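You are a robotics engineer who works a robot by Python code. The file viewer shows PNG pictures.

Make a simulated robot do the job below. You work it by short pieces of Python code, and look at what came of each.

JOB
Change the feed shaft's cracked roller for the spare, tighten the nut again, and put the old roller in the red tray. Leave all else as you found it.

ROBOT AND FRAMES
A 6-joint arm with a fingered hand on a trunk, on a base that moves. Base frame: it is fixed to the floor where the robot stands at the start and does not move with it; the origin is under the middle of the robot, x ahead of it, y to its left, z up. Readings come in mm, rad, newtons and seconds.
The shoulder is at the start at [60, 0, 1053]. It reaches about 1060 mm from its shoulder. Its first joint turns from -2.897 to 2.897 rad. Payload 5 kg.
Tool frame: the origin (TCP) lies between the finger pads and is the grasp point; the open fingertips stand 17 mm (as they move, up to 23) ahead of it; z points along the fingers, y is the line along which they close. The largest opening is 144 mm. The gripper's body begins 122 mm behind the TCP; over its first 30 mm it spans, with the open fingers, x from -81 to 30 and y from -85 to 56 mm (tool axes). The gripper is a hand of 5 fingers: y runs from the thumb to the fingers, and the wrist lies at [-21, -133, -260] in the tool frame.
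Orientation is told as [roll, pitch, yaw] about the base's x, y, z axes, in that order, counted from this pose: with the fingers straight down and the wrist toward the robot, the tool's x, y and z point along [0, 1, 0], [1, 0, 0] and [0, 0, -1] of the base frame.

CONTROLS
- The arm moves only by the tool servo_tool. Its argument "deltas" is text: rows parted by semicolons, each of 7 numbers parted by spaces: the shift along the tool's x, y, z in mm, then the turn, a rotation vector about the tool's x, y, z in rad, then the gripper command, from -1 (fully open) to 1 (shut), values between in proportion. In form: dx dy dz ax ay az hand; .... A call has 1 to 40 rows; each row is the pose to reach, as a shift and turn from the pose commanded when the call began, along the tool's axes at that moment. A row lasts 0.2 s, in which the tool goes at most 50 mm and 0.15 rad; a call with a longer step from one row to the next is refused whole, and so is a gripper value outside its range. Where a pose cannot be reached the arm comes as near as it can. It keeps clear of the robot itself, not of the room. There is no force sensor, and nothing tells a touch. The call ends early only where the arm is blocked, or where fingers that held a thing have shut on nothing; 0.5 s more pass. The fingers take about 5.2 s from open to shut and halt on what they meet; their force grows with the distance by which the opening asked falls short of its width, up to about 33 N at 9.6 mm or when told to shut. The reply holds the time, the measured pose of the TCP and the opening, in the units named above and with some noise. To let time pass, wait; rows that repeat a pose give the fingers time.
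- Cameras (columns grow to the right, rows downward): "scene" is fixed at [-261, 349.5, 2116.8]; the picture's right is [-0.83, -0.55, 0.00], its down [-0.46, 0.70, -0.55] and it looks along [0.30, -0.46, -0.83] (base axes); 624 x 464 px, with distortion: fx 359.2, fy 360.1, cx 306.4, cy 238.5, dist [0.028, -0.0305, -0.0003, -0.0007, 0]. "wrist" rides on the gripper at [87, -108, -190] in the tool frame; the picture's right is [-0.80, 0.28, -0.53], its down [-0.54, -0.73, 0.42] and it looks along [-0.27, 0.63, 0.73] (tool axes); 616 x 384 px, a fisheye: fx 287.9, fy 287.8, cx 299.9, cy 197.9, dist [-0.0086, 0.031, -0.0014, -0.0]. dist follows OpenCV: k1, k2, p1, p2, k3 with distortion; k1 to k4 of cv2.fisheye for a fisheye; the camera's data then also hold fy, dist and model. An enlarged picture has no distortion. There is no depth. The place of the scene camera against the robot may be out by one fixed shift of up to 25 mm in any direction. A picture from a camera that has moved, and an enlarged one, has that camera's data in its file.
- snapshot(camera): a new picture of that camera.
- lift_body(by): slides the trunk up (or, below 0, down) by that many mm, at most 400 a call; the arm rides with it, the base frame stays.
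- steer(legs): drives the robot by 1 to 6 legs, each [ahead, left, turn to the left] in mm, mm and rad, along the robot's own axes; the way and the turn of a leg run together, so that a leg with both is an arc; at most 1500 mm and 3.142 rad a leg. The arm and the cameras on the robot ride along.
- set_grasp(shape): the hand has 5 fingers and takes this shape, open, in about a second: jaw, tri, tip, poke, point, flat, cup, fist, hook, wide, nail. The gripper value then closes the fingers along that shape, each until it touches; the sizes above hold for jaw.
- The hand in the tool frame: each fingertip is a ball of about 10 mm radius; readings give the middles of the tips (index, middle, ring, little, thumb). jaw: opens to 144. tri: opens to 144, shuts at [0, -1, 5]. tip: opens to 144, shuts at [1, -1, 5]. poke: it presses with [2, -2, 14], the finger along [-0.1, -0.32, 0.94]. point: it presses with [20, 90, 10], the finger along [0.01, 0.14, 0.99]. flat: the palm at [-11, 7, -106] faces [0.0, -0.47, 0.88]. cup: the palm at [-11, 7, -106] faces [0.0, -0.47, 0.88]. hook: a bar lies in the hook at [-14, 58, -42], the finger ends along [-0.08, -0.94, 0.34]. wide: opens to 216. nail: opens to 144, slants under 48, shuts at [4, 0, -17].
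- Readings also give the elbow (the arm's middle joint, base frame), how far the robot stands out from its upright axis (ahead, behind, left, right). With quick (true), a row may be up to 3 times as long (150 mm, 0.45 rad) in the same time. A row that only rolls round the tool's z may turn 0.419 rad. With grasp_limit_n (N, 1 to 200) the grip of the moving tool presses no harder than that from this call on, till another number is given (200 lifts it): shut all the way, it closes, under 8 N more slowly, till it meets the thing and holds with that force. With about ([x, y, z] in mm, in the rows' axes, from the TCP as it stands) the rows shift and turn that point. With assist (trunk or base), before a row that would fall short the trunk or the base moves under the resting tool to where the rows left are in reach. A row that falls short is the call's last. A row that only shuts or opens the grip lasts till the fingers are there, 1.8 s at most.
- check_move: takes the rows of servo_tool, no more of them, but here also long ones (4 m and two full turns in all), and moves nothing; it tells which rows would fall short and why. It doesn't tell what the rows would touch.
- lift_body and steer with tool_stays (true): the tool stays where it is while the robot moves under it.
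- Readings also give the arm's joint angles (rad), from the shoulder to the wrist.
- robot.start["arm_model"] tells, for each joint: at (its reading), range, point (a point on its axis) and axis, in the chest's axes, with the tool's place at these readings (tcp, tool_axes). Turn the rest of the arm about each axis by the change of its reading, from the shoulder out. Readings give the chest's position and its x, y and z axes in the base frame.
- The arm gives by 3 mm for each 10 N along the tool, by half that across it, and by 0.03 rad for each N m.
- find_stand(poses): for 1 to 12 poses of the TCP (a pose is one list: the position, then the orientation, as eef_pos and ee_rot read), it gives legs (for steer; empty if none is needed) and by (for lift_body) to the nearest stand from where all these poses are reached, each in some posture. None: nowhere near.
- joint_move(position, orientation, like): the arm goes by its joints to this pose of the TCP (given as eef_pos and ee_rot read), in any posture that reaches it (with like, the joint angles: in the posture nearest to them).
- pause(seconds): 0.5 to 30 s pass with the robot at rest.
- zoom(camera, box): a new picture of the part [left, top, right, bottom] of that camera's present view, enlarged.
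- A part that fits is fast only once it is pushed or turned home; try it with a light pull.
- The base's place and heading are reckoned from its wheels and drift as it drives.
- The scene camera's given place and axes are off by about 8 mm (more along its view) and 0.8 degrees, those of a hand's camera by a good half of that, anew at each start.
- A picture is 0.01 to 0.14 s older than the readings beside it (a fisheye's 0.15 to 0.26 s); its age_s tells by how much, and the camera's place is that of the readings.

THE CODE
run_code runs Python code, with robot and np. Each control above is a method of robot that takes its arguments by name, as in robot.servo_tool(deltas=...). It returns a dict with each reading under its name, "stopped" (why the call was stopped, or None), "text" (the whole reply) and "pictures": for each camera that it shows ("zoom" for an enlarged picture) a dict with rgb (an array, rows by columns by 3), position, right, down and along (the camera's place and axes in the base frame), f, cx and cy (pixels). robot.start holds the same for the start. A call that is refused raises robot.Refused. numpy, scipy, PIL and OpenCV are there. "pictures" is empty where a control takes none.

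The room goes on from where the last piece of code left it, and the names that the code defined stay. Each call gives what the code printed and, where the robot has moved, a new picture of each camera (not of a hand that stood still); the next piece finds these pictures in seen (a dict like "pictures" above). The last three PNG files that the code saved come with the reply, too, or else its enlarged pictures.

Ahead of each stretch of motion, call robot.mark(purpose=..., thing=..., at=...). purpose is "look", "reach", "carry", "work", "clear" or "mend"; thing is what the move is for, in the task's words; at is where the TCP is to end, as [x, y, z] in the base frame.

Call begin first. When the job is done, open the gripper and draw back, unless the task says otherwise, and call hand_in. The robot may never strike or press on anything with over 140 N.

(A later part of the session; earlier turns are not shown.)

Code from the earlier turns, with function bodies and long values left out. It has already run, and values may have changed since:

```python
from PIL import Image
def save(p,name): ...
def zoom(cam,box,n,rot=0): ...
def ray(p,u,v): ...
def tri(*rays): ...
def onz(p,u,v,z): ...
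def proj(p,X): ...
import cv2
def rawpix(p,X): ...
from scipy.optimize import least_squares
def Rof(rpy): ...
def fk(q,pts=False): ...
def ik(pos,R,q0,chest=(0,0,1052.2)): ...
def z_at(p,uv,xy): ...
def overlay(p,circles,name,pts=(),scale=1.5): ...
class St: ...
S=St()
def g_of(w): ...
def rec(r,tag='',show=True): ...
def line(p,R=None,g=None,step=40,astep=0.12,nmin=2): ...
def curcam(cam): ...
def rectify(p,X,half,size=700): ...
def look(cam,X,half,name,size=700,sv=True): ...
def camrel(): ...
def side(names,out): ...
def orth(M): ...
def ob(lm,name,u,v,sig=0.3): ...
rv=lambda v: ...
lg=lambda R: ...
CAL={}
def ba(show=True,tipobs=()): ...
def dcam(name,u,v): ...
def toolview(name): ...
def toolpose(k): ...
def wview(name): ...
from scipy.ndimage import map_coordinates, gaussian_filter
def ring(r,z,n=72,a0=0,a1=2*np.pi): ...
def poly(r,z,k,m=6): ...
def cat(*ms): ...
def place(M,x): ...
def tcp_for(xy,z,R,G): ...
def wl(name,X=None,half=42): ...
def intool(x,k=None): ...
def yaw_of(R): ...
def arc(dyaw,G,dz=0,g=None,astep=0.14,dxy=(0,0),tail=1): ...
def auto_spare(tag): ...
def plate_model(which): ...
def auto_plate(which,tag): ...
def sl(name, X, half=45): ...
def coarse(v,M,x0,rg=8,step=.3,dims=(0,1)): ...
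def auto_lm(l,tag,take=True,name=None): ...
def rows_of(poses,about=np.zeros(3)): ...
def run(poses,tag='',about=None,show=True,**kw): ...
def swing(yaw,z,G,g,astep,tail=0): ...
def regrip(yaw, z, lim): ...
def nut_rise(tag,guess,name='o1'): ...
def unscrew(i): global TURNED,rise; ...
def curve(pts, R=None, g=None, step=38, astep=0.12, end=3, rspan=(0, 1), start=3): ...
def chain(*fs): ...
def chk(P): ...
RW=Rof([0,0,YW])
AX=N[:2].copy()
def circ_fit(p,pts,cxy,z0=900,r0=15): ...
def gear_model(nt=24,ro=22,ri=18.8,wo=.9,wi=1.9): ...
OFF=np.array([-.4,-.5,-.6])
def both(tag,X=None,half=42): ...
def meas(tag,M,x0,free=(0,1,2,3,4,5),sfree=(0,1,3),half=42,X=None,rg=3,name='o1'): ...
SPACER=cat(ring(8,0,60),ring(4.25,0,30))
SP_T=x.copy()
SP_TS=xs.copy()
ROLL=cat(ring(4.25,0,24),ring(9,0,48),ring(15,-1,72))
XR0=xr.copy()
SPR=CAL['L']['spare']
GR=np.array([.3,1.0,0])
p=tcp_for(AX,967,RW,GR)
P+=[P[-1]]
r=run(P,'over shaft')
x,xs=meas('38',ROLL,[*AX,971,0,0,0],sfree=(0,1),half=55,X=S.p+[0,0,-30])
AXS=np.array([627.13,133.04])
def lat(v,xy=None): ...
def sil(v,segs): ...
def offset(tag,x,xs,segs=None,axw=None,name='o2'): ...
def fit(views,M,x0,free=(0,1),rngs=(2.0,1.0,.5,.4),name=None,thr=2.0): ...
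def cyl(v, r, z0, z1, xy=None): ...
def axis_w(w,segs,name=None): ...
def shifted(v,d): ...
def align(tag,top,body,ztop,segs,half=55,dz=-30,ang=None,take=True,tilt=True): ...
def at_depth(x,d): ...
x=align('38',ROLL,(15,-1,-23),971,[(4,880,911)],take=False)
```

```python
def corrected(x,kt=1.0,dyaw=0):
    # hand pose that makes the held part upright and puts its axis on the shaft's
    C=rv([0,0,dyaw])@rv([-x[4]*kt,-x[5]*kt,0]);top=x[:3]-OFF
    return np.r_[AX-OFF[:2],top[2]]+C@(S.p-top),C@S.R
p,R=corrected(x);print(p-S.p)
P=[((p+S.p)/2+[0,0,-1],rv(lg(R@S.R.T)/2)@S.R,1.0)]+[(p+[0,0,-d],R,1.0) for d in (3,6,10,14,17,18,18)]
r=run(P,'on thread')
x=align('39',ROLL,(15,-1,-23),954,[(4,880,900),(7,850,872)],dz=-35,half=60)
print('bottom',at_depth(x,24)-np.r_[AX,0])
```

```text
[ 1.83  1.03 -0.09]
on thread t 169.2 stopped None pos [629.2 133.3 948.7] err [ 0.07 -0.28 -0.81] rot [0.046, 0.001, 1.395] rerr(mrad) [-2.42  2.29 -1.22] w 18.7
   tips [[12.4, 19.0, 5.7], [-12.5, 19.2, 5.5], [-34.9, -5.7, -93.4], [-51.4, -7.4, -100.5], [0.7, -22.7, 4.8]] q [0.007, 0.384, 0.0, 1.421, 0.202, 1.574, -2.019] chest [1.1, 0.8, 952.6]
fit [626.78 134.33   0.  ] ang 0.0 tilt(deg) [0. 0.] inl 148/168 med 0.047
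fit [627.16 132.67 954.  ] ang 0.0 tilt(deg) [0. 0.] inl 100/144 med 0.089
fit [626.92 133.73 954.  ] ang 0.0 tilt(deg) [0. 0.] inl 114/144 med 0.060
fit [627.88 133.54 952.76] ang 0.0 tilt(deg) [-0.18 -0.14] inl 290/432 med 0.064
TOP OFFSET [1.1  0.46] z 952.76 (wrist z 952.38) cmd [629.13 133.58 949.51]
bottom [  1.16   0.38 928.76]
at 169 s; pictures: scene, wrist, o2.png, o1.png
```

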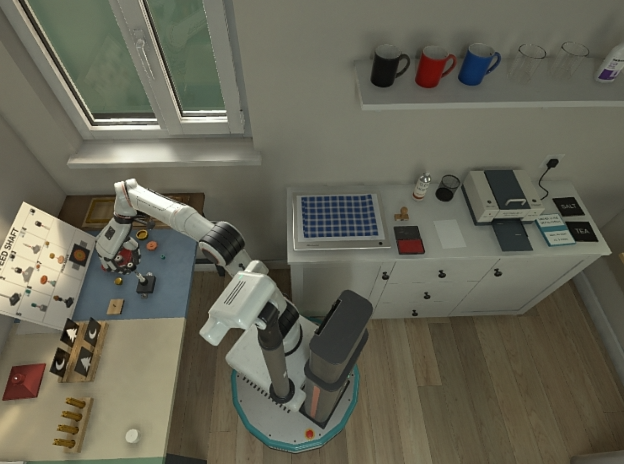

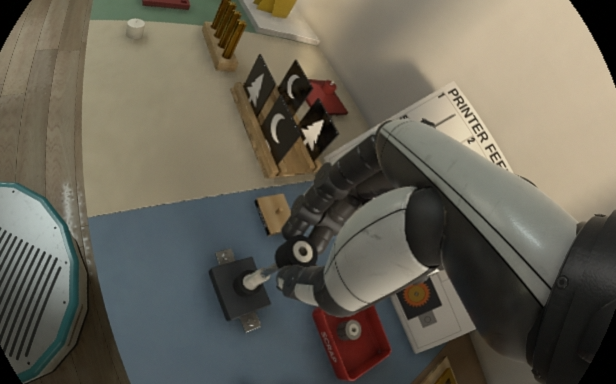

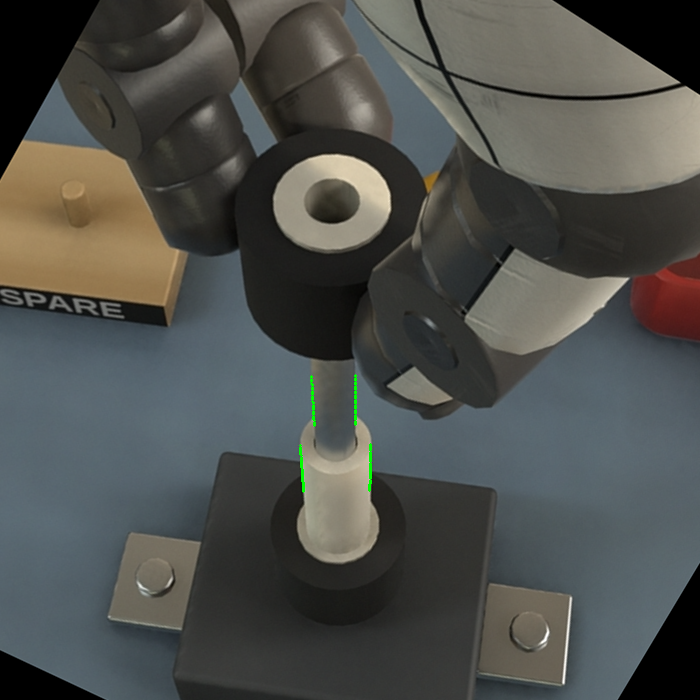

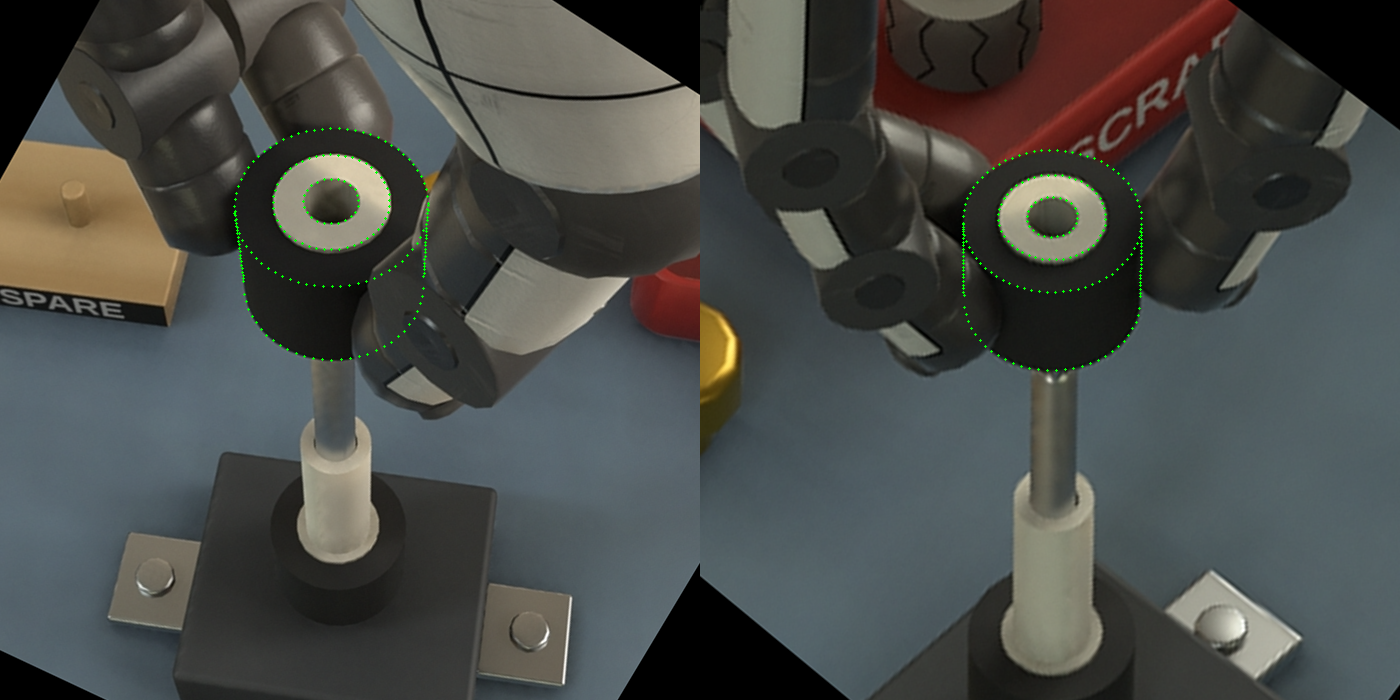

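```python
p=S.p+[-1.0,-.35,0]
r=run([(p+[0,0,-d],S.R,1.0) for d in (0.3,1,2.5,4,5.5,6,6)],'over square')
x=align('40',ROLL,(15,-1,-23),947,[(4,880,895),(7,850,872)],dz=-35,half=60)
print('bottom',at_depth(x,24)-np.r_[AX,0])
```

```text
over square t 170.9 stopped None pos [628.4 133.5 942.4] err [ 0.27  0.27 -1.11] rot [0.046, 0.002, 1.395] rerr(mrad) [-3.4   2.47 -1.22] w 20.0
   tips [[12.3, 18.4, 6.4], [-13.0, 18.7, 5.2], [-34.9, -5.7, -93.4], [-51.4, -7.4, -100.5], [0.4, -21.9, 3.6]] q [0.007, 0.384, 0.0, 1.436, 0.211, 1.559, -2.023] chest [1.1, 0.8, 952.6]
fit [626.78 132.86   0.  ] ang 0.0 tilt(deg) [0. 0.] inl 135/148 med 0.066
fit [626.89 134.26 947.  ] ang 0.0 tilt(deg) [0. 0.] inl 80/144 med 0.132
fit [626.9  133.71 947.  ] ang 0.0 tilt(deg) [0. 0.] inl 112/144 med 0.069
fit [626.41 133.84 947.67] ang 0.0 tilt(deg) [-0.34  0.7 ] inl 285/432 med 0.066
TOP OFFSET [-0.37  0.75] z 947.67 (wrist z 947.86) cmd [628.13 133.23 943.51]
bottom [ -0.67   0.61 923.67]
at 171 s; pictures: scene, wrist, o2.png, o1.png
```

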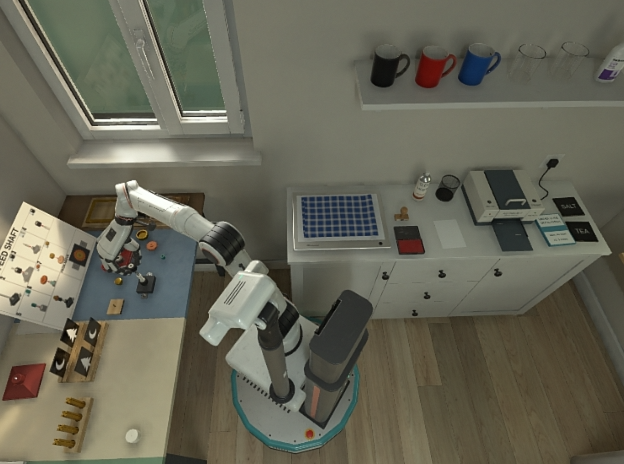

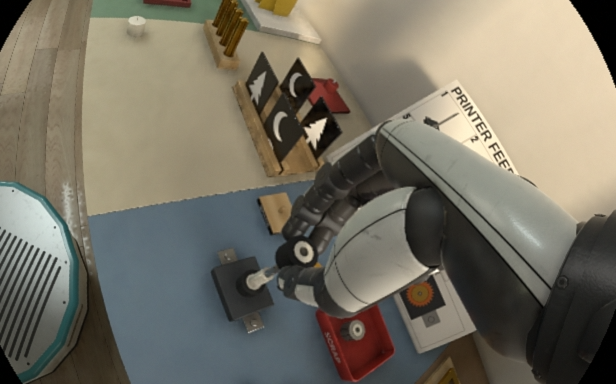

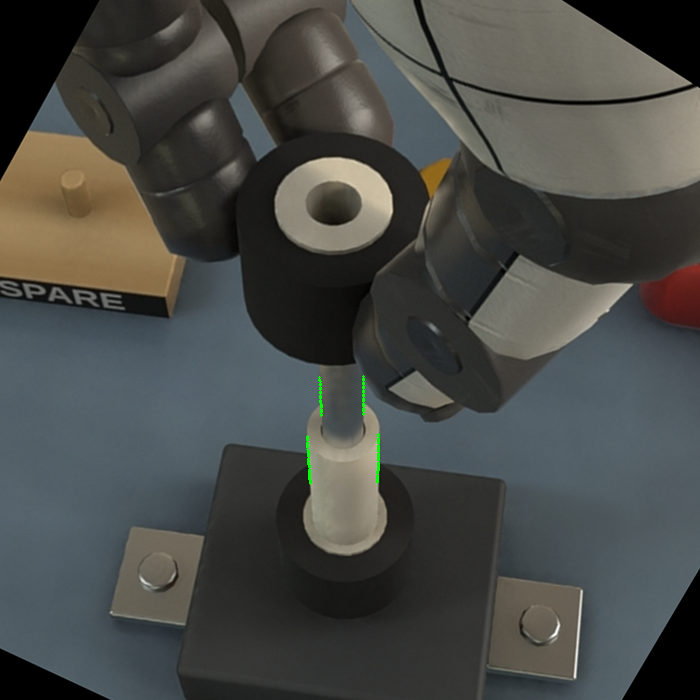

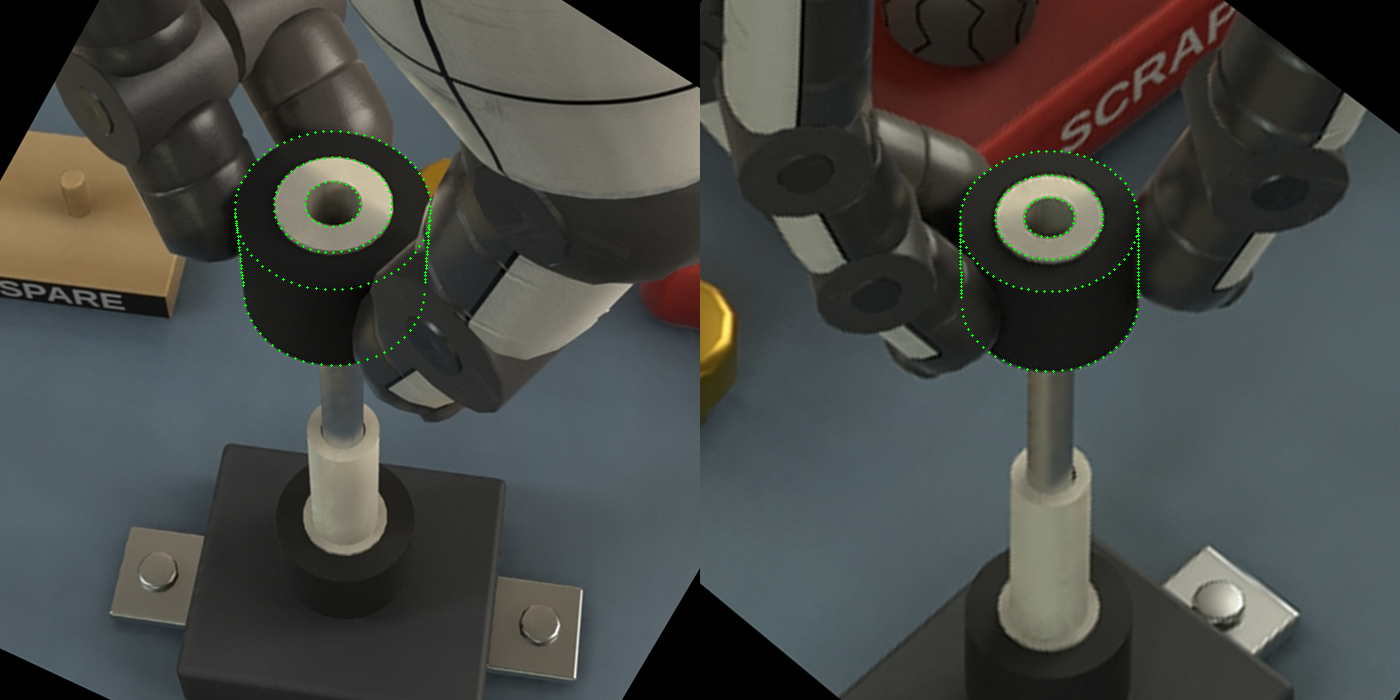

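```python
p=S.p+[0.1,-.6,0]
r=run([(p+[0,0,-d],S.R,1.0) for d in (2,5,8,10,12,14,16,17,17)],'over round')
x=align('41',ROLL,(15,-1,-23),930,[(7,845,872)],dz=-30,half=55)
print('bottom',at_depth(x,24)-np.r_[AX,0])
```

```text
over round t 173.0 stopped None pos [628.2 132.4 926.3] err [-0.03 -0.23 -0.21] rot [0.046, 0.001, 1.395] rerr(mrad) [-2.42  2.29 -1.22] w 19.9
   tips [[12.3, 18.4, 6.4], [-11.8, 18.9, 5.7], [-34.9, -5.7, -93.4], [-51.4, -7.4, -100.5], [0.4, -21.9, 3.6]] q [0.009, 0.393, 0.0, 1.464, 0.232, 1.524, -2.035] chest [1.1, 0.9, 952.6]
fit [626.78 133.6    0.  ] ang 0.0 tilt(deg) [0. 0.] inl 108/108 med 0.096
fit [627.6  133.82 930.  ] ang 0.0 tilt(deg) [0. 0.] inl 91/144 med 0.065
fit [627.81 132.6  930.  ] ang 0.0 tilt(deg) [0. 0.] inl 110/144 med 0.099
fit [626.68 132.87 931.6 ] ang 0.0 tilt(deg) [-0.31  0.73] inl 278/432 med 0.073
TOP OFFSET [-0.1  -0.22] z 931.60 (wrist z 931.87) cmd [628.23 132.63 926.51]
bottom [ -0.4   -0.35 907.6 ]
at 173 s; pictures: scene, wrist, o2.png, o1.png
```

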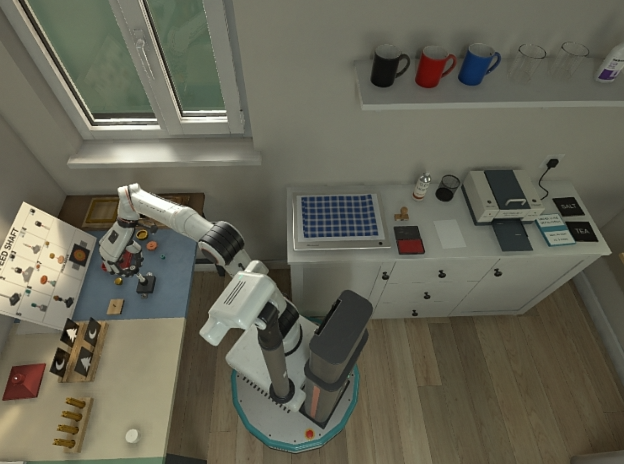

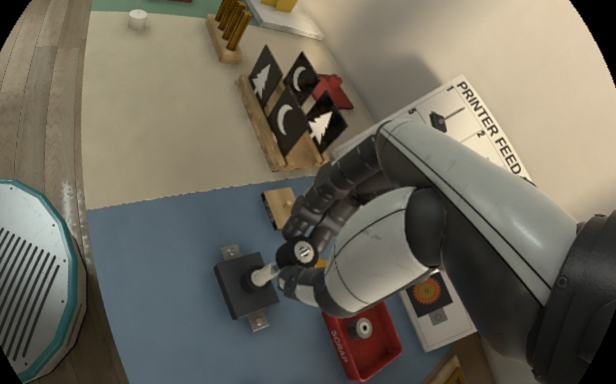

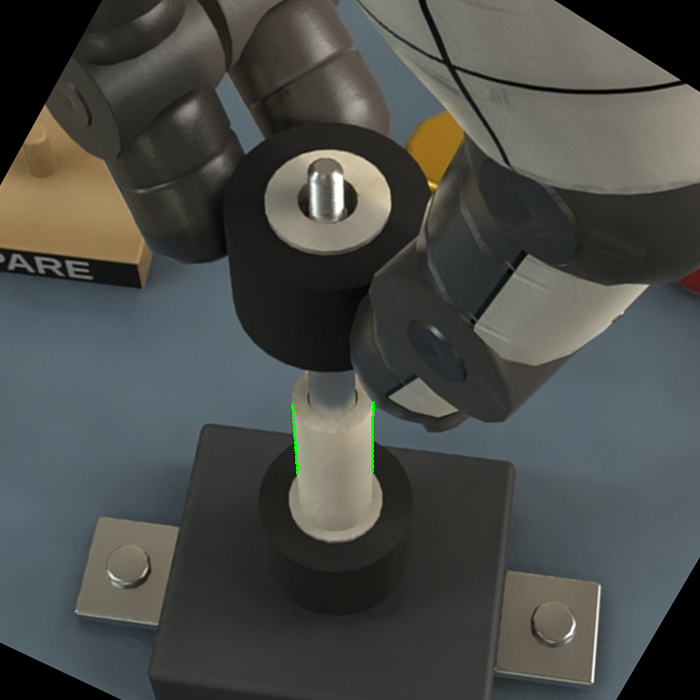

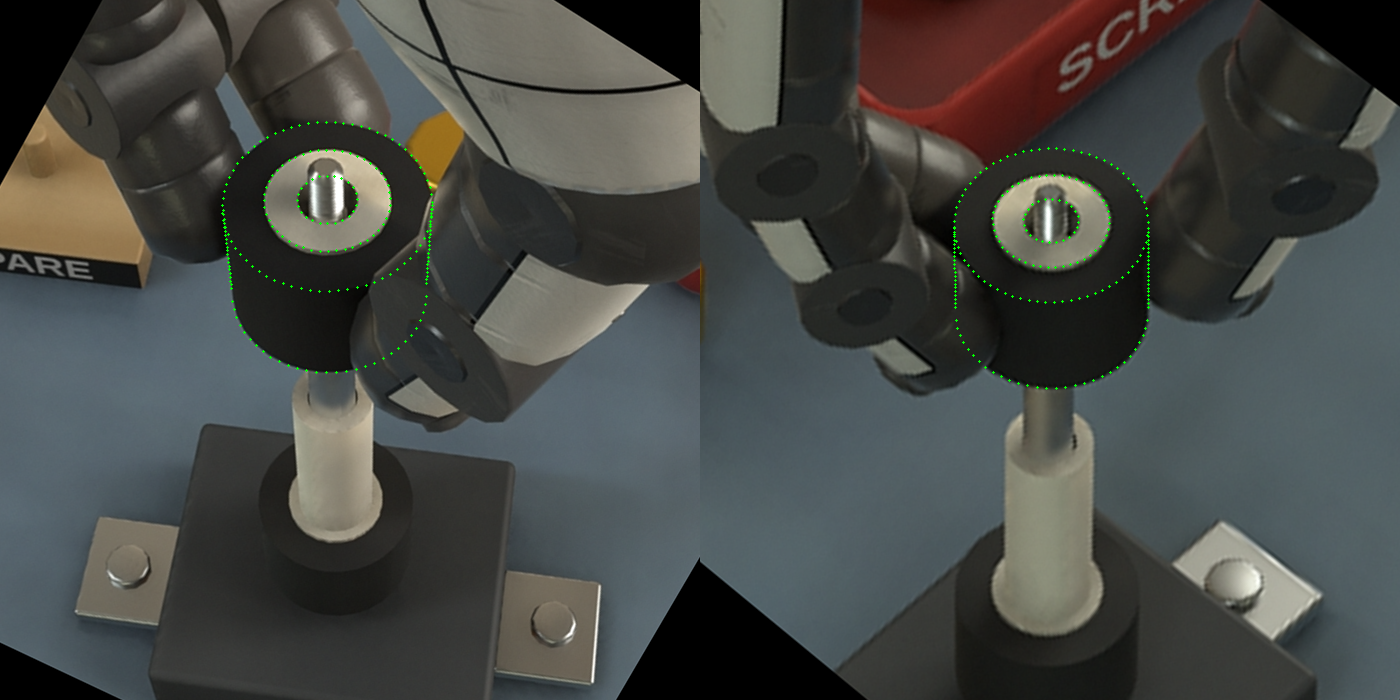

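```python
p=S.p+[0.1,.15,0]
P=[(p+[0,0,-d],S.R,1.0) for d in (3,8,14,21,27,31,33.5,34.7,34.7)];P+=[(P[-1][0],S.R,g_of(42))]
r=run(P,'spare seated')
both('42',np.r_[AX,900],42);s=wview('s42')
x=fit([s],ROLL,XR0,free=(1,2),rngs=(1,.6,.5),name='o1');print(x[:3]-XR0[:3])
sl('s42b',SP_T[:3],30);xs=fit([wview('s42b')],SPACER,SP_TS,rngs=(1,.6,.5));print(xs-SP_TS)
```

```text
spare seated t 176.3 stopped None pos [628.3 132.2 891. ] err [-0.03 -0.58 -0.81] rot [0.046, 0.002, 1.395] rerr(mrad) [-3.4   2.47 -1.22] w 40.9
   tips [[12.7, 30.7, 6.0], [-11.8, 31.1, 5.2], [-34.6, -9.5, -80.2], [-52.3, -11.5, -92.0], [-0.4, -31.6, 4.0]] q [0.009, 0.419, 0.0, 1.513, 0.276, 1.449, -2.056] chest [1.1, 0.8, 952.6]
fit [627.13 132.84 897.74] ang 0.0 tilt(deg) [0. 0.] inl 89/144 med 0.072
[ 0.   -0.21 -0.04]
fit [665.94   4.35 797.38] ang 0.0 tilt(deg) [0. 0.] inl 78/90 med 0.068
[ 0.01 -0.01  0.    0.    0.    0.  ]
at 176 s; pictures: scene, wrist, o1.png
```

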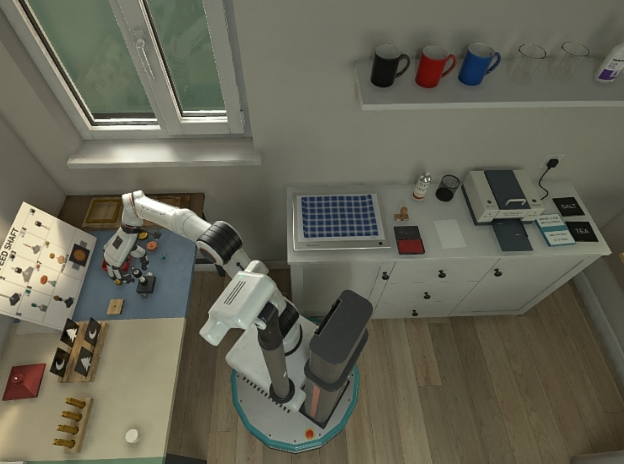

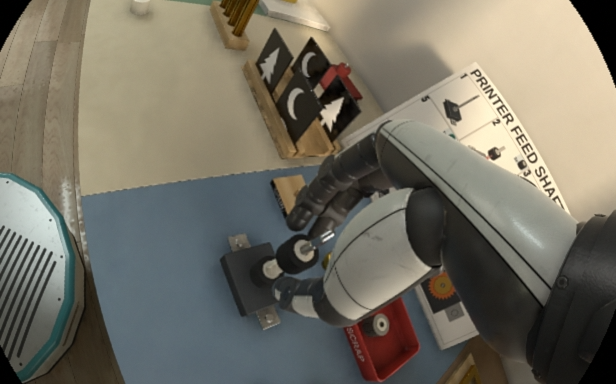

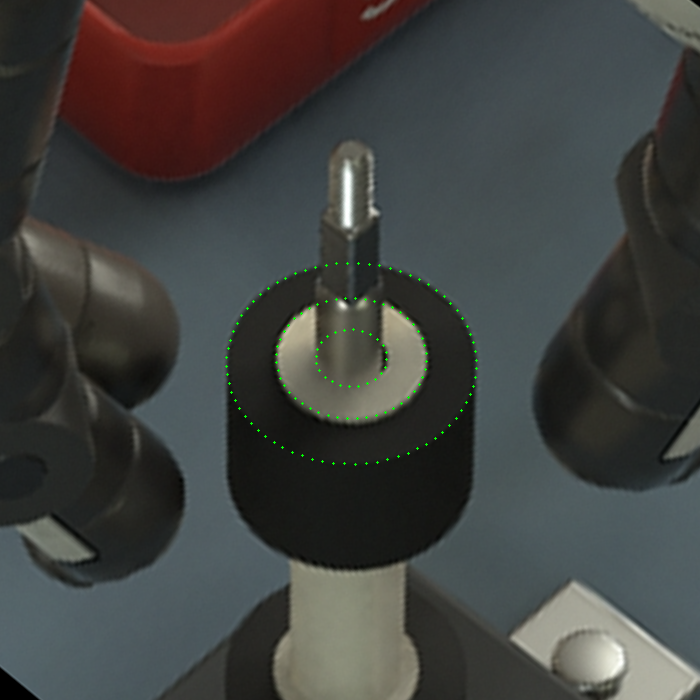

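```python
GS=np.array([-.2,3.2,0])
p=tcp_for([667,3.2],798.6,RW,GS)
robot.mark(purpose='reach',thing='teal spacer',at=p.tolist())
P=curve([S.p+[0,0,60],S.p+[0,0,105],[p[0],p[1],985],p+[0,0,50],p],RW,g_of(30),end=5);P+=[P[-1]]
P=[(a,b,S.g if i<4 else c) for i,(a,b,c) in enumerate(P)];chk(P)
r=run(P,'at spacer2')
x,xs=meas('43',SPACER,[667,3,796.5,0,0,0],free=(0,1,2),sfree=(0,1),half=35)
```

```text
17 every row is in reach
at spacer2 t 179.8 stopped None pos [666.7   1.2 797.2] err [ 0.05  0.62 -2.  ] rot [0.003, 0.001, 1.398] rerr(mrad) [-0.47  3.13  1.74] w 30.0
   tips [[11.6, 24.4, 5.6], [-12.3, 25.2, 5.0], [-35.0, -9.5, -79.6], [-52.4, -11.8, -87.9], [-0.2, -25.7, 3.9]] q [0.22, 0.623, 0.0, 1.436, 0.284, 1.44, -2.327] chest [1.2, 0.4, 952.7]
fit [666.91   3.36 795.47] ang 0.0 tilt(deg) [0. 0.] inl 88/90 med 0.007
   in tool [-0.05  3.54  1.51] tool [666.25  -0.12 796.98] cmd [666.65   0.58 799.2 ]
fit [667.29   3.9  795.47] ang 0.0 tilt(deg) [0. 0.] inl 88/90 med 0.051
at 180 s; pictures: scene, wrist, o1.png
```

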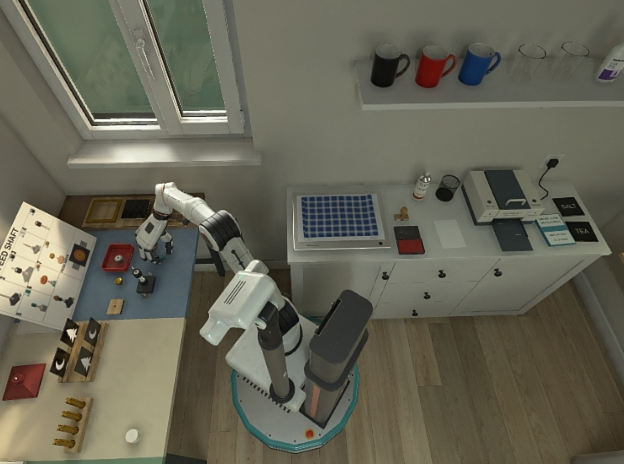

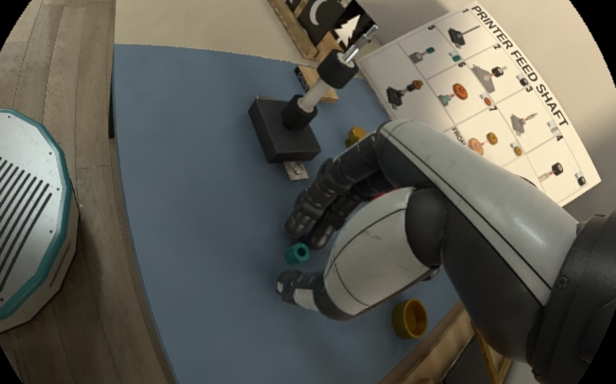

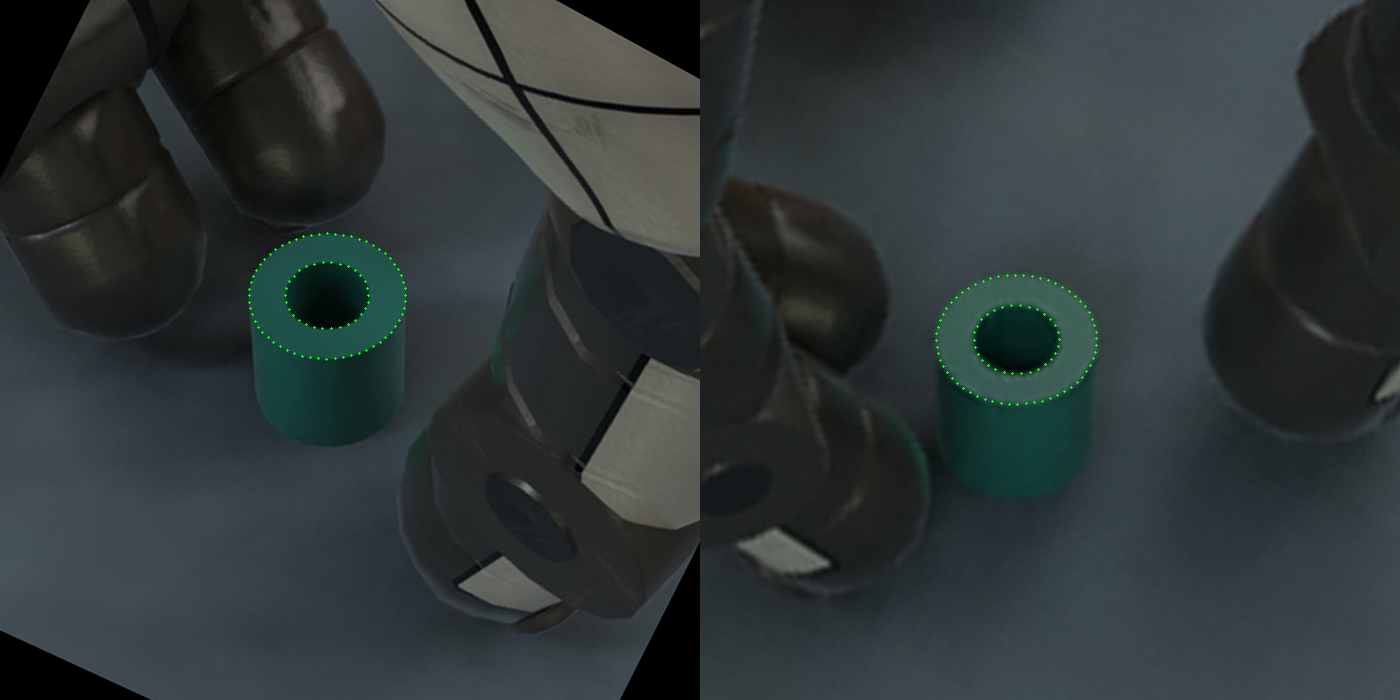

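```python
r=run([(S.p,S.R,g_of(20)),(S.p,S.R,1.0),(S.p,S.R,1.0)],'grip spacer2',grasp_limit_n=6)
x,xs=meas('44',SPACER,x,free=(0,1),sfree=(0,1),half=30)
```

```text
grip spacer2 t 182.3 stopped None pos [666.8   1.4 797.5] err [ 0.15  0.82 -1.7 ] rot [0.003, -0.001, 1.398] rerr(mrad) [1.5  2.78 1.74] w 3.7
   tips [[11.9, 15.0, 6.0], [-12.4, 12.9, 6.0], [-35.3, -8.3, -88.0], [-52.2, -8.1, -96.5], [0.1, -14.5, 4.4]] q [0.22, 0.623, 0.0, 1.438, 0.284, 1.44, -2.328] chest [1.2, 0.4, 952.6]
fit [666.22   3.45 795.47] ang 0.0 tilt(deg) [0. 0.] inl 49/90 med 0.046
   in tool [0.66 3.25 1.8 ] tool [666.32   0.13 797.26] cmd [666.65   0.58 799.2 ]
fit [665.67   3.6  795.47] ang 0.0 tilt(deg) [0. 0.] inl 57/90 med 0.102
at 182 s; pictures: scene, wrist, o1.png
```

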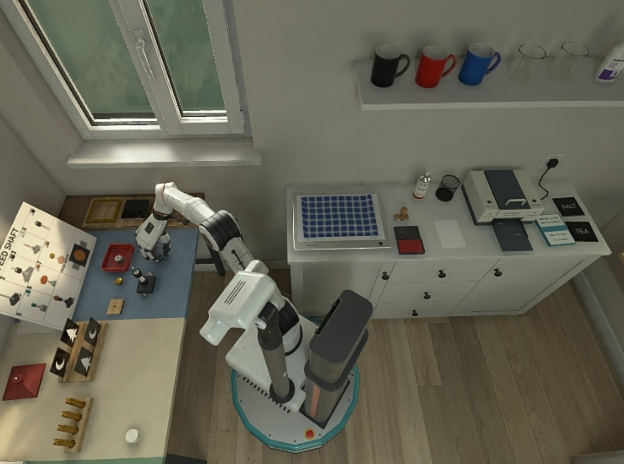

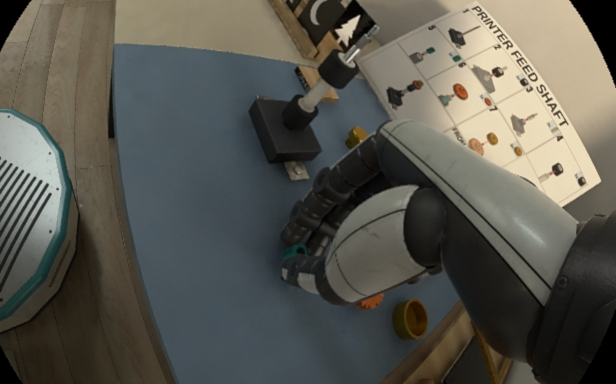

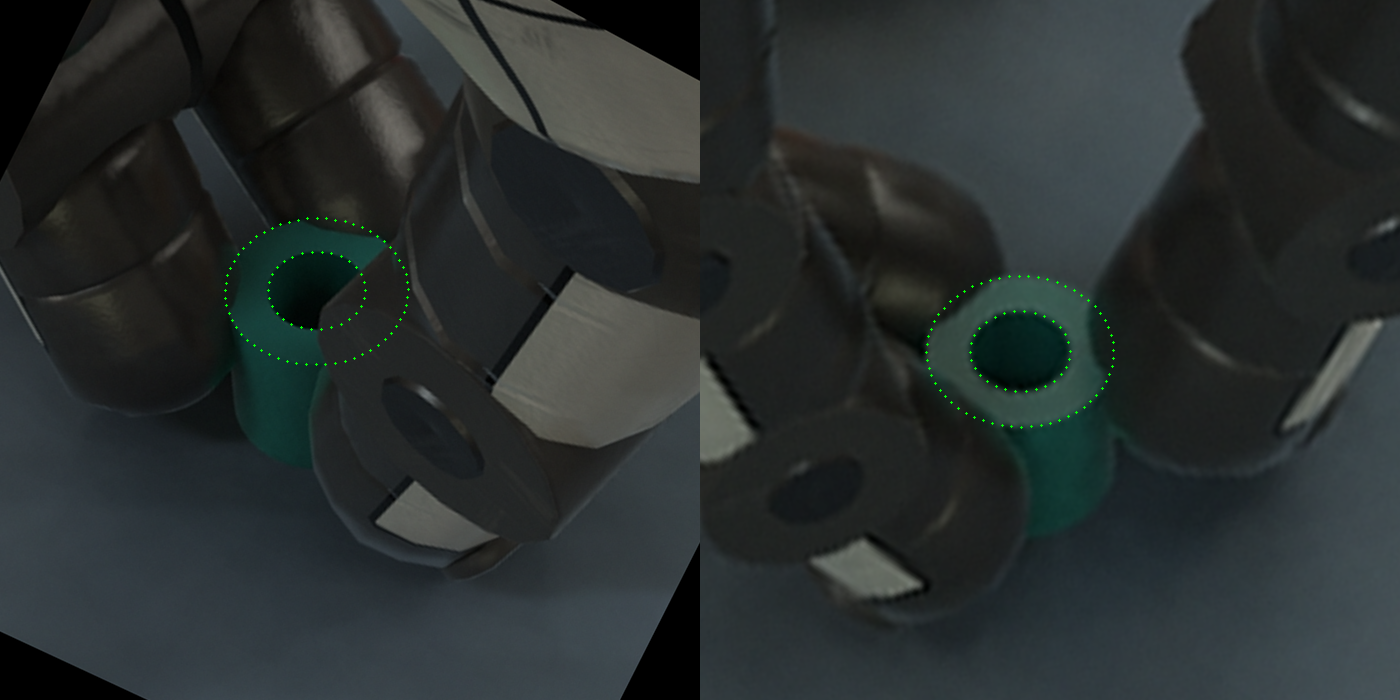

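```python
GS=np.array([.7,3.2,0]);p=tcp_for(AX,965,RW,GS)
robot.mark(purpose='carry',thing='teal spacer',at=[p[0],p[1],915])
P=curve([S.p+[0,0,50],S.p+[0,0,195],p+[0,0,30],p],RW,end=4);P+=[P[-1]];chk(P)
r=run(P,'spacer over shaft')
x=align('45',SPACER,(8,0,-16),963.3,[(4,900,911)],dz=-25,half=42)
print('bottom',at_depth(x,16)-np.r_[AX,0])
```

```text
14 every row is in reach
spacer over shaft t 185.3 stopped None pos [627.2 130.8 962.9] err [-0.12  0.48 -2.7 ] rot [0.003, 0.003, 1.396] rerr(mrad) [-2.43  3.48 -0.27] w 3.5
   tips [[11.9, 15.0, 6.0], [-12.4, 12.9, 6.0], [-35.5, -5.9, -92.6], [-52.7, -6.7, -99.9], [0.8, -13.8, 5.6]] q [0.009, 0.342, 0.0, 1.442, 0.206, 1.553, -2.025] chest [1.1, 0.8, 952.6]
fit [626.78 134.28   0.  ] ang 0.0 tilt(deg) [0. 0.] inl 41/44 med 0.021
fit [624.92 130.93 963.3 ] ang 0.0 tilt(deg) [0. 0.] inl 42/90 med 0.077
fit [625.5  133.27 963.3 ] ang 0.0 tilt(deg) [0. 0.] inl 60/90 med 0.060
fit [626.86 133.02 961.55] ang 0.0 tilt(deg) [-1.6   0.42] inl 143/300 med 0.074
TOP OFFSET [ 0.08 -0.07] z 961.55 (wrist z 959.42) cmd [627.32 130.32 965.6 ]
bottom [ -0.03  -0.52 945.56]
at 185 s; pictures: scene, wrist, o2.png, o1.png
```

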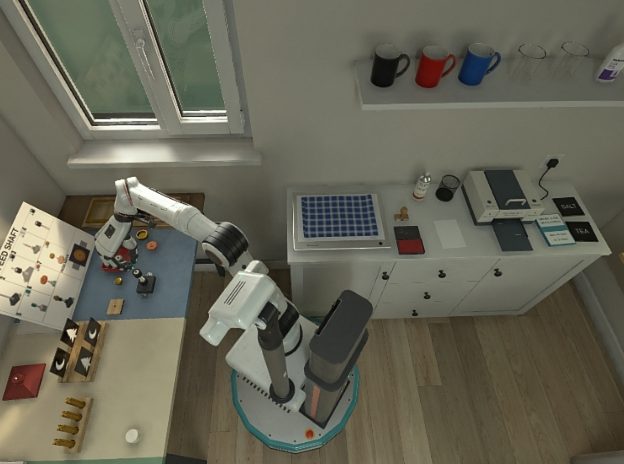

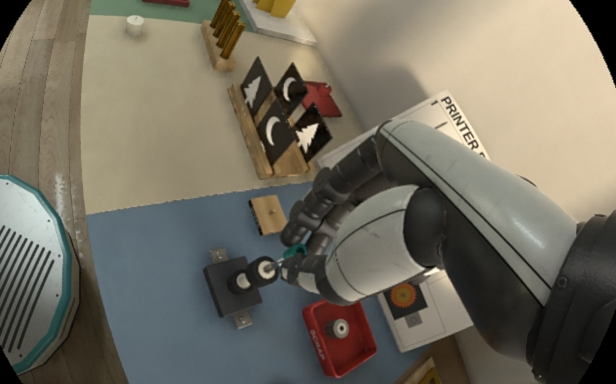

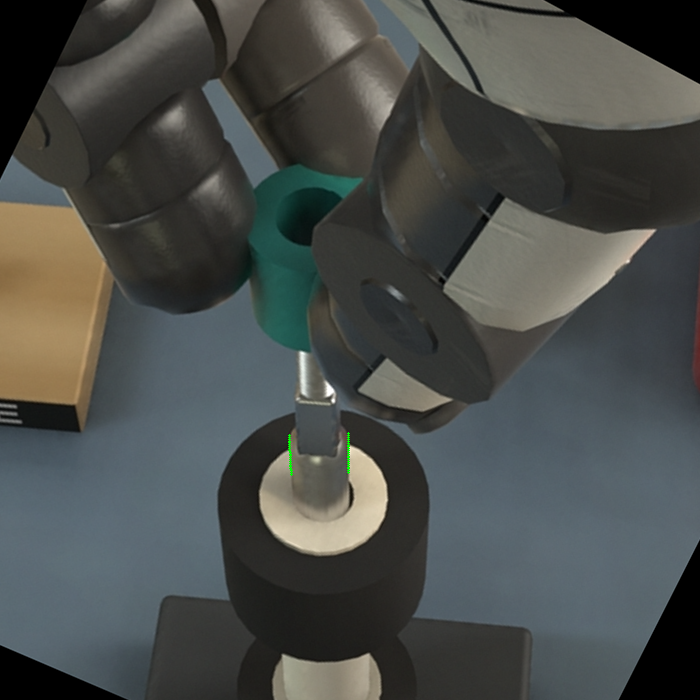

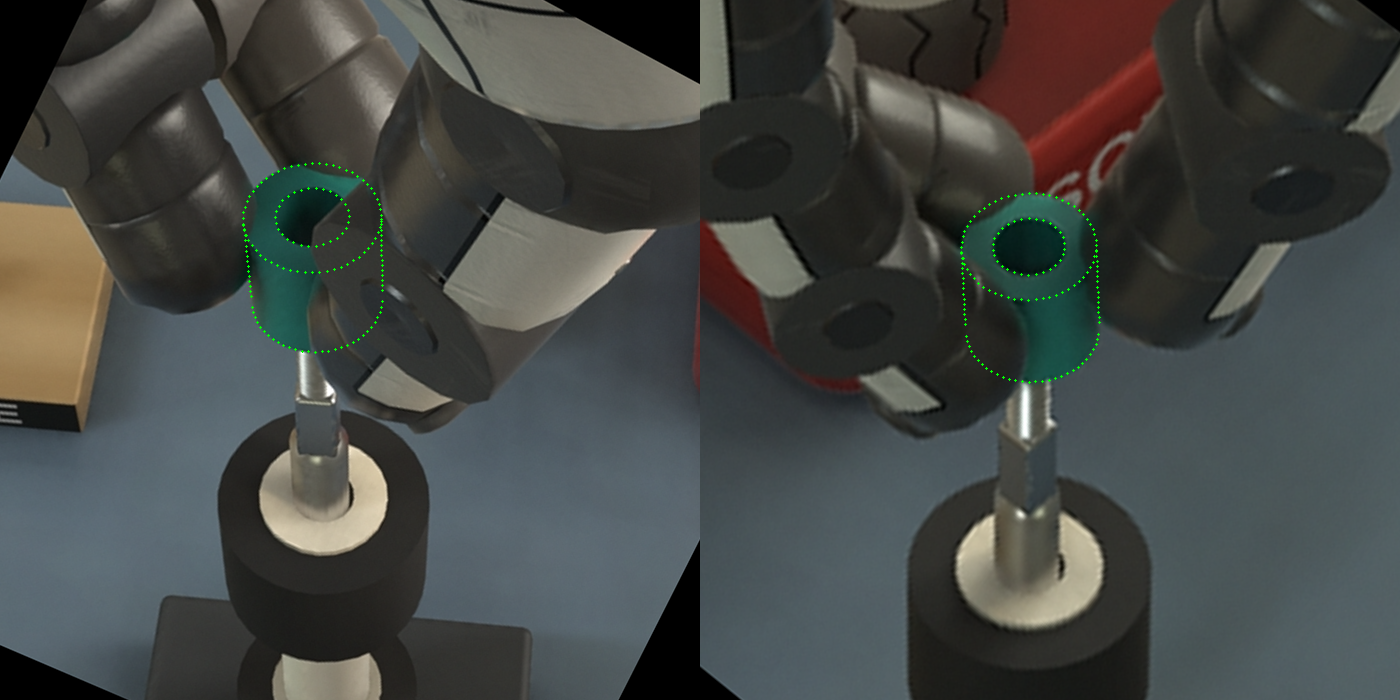

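```python
p,R=corrected(x);print(p-S.p)
P=[(p+[0,0,-d],R,1.0) for d in (1.5,5,10,14,17,19,21,22.5,23,23)]
r=run(P,'spacer on square')
x=align('46',SPACER,(8,0,-16),938.8,[(4,900,909)],dz=-18,half=40)
print('bottom',at_depth(x,16)-np.r_[AX,0])
```

```text
[-0.11 -0.02 -0.09]
spacer on square t 187.4 stopped None pos [627.  129.9 941.8] err [-0.21 -0.39 -0.71] rot [-0.002, -0.029, 1.399] rerr(mrad) [0.33 0.33 2.71] w 5.8
   tips [[12.6, 14.0, 4.1], [-12.4, 12.9, 6.0], [-35.5, -5.9, -92.6], [-52.7, -6.7, -99.9], [1.3, -13.3, 3.4]] q [0.024, 0.344, 0.0, 1.499, 0.271, 1.499, -2.068] chest [1.1, 0.8, 952.6]
fit [626.78 132.62   0.  ] ang 0.0 tilt(deg) [0. 0.] inl 22/36 med 0.031
fit [628.16 134.4  938.8 ] ang 0.0 tilt(deg) [0. 0.] inl 50/90 med 0.033
fit [628.15 132.19 938.8 ] ang 0.0 tilt(deg) [0. 0.] inl 62/90 med 0.092
fit [626.44 132.57 941.11] ang 0.0 tilt(deg) [0.11 1.48] inl 144/300 med 0.059
TOP OFFSET [-0.35 -0.52] z 941.11 (wrist z 942.08) cmd [627.21 130.29 942.51]
bottom [ -0.76  -0.49 925.12]
at 187 s; pictures: scene, wrist, o2.png, o1.png
```

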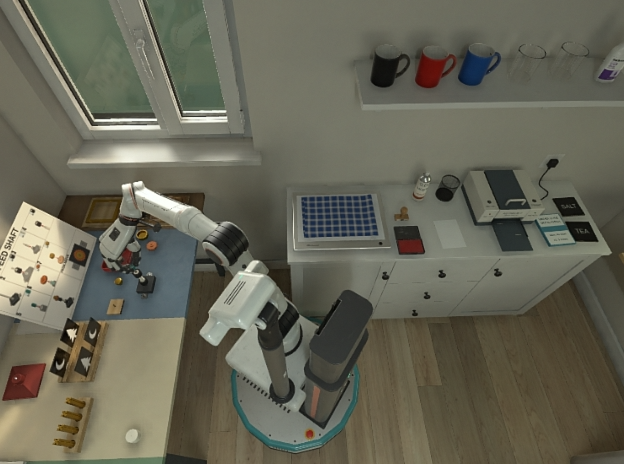

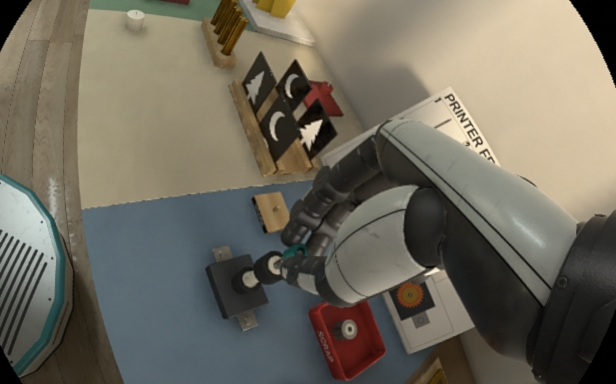

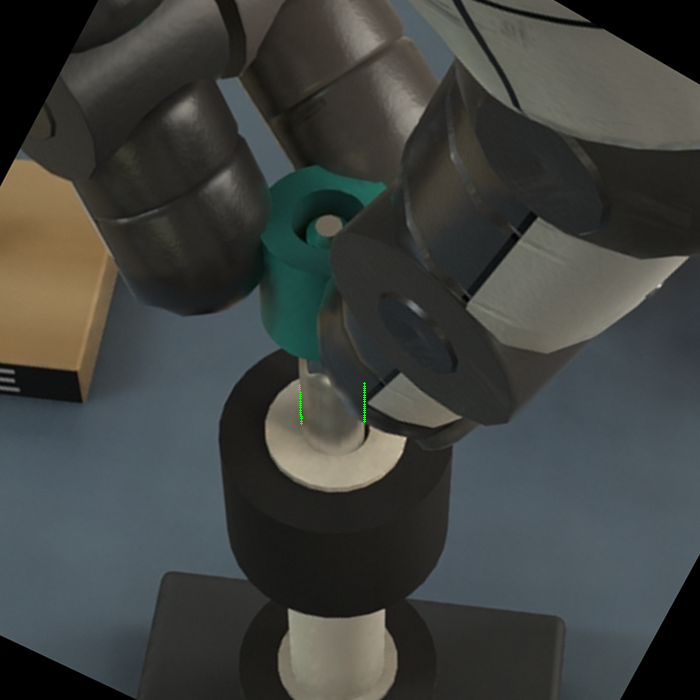

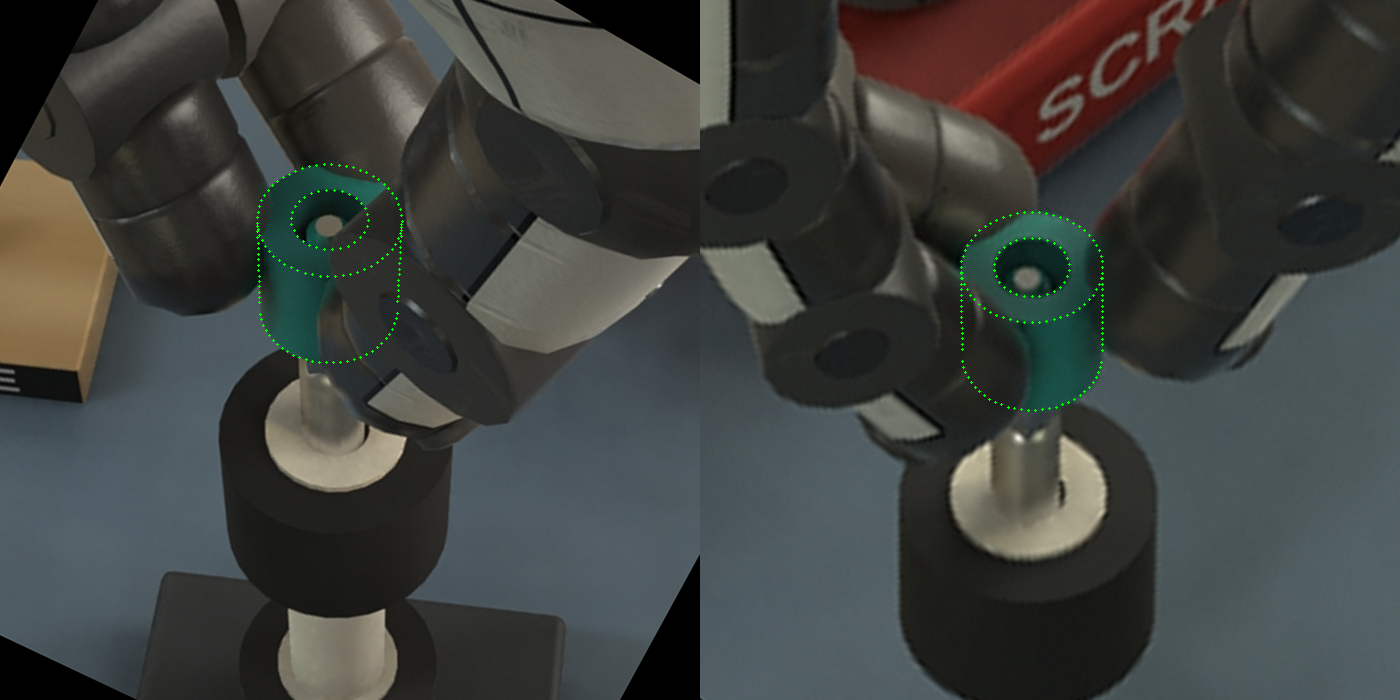

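```python
p=S.p+[.45,.5,0]
r=run([(p+[0,0,-d],S.R,1.0) for d in (0,.5,2,3.5,4.5,4.5)],'spacer on')
x=align('47',SPACER,(8,0,-16),936,[(7,845,860)],dz=-25,half=45)
print('bottom',at_depth(x,16)-np.r_[AX,0])
```

```text
spacer on t 188.7 stopped None pos [627.4 131.2 937.1] err [-0.26  0.41 -0.91] rot [-0.002, -0.029, 1.399] rerr(mrad) [0.33 0.33 2.71] w 5.8
   tips [[12.6, 14.0, 4.1], [-12.4, 12.9, 6.0], [-35.5, -5.9, -92.6], [-52.7, -6.7, -99.9], [1.3, -13.3, 3.4]] q [0.023, 0.347, 0.0, 1.508, 0.278, 1.487, -2.07] chest [1.0, 0.8, 952.6]
fit [626.78 133.7    0.  ] ang 0.0 tilt(deg) [0. 0.] inl 19/60 med 0.166
fit [627.3  133.53 936.  ] ang 0.0 tilt(deg) [0. 0.] inl 43/90 med 0.077
fit [626.83 133.55 936.  ] ang 0.0 tilt(deg) [0. 0.] inl 53/90 med 0.091
fit [628.   133.27 934.42] ang 0.0 tilt(deg) [-0.24  1.76] inl 107/300 med 0.109
TOP OFFSET [1.22 0.18] z 934.42 (wrist z 936.12) cmd [627.66 130.79 938.01]
bottom [  0.73   0.12 918.43]
at 189 s; pictures: scene, wrist, o2.png, o1.png
```

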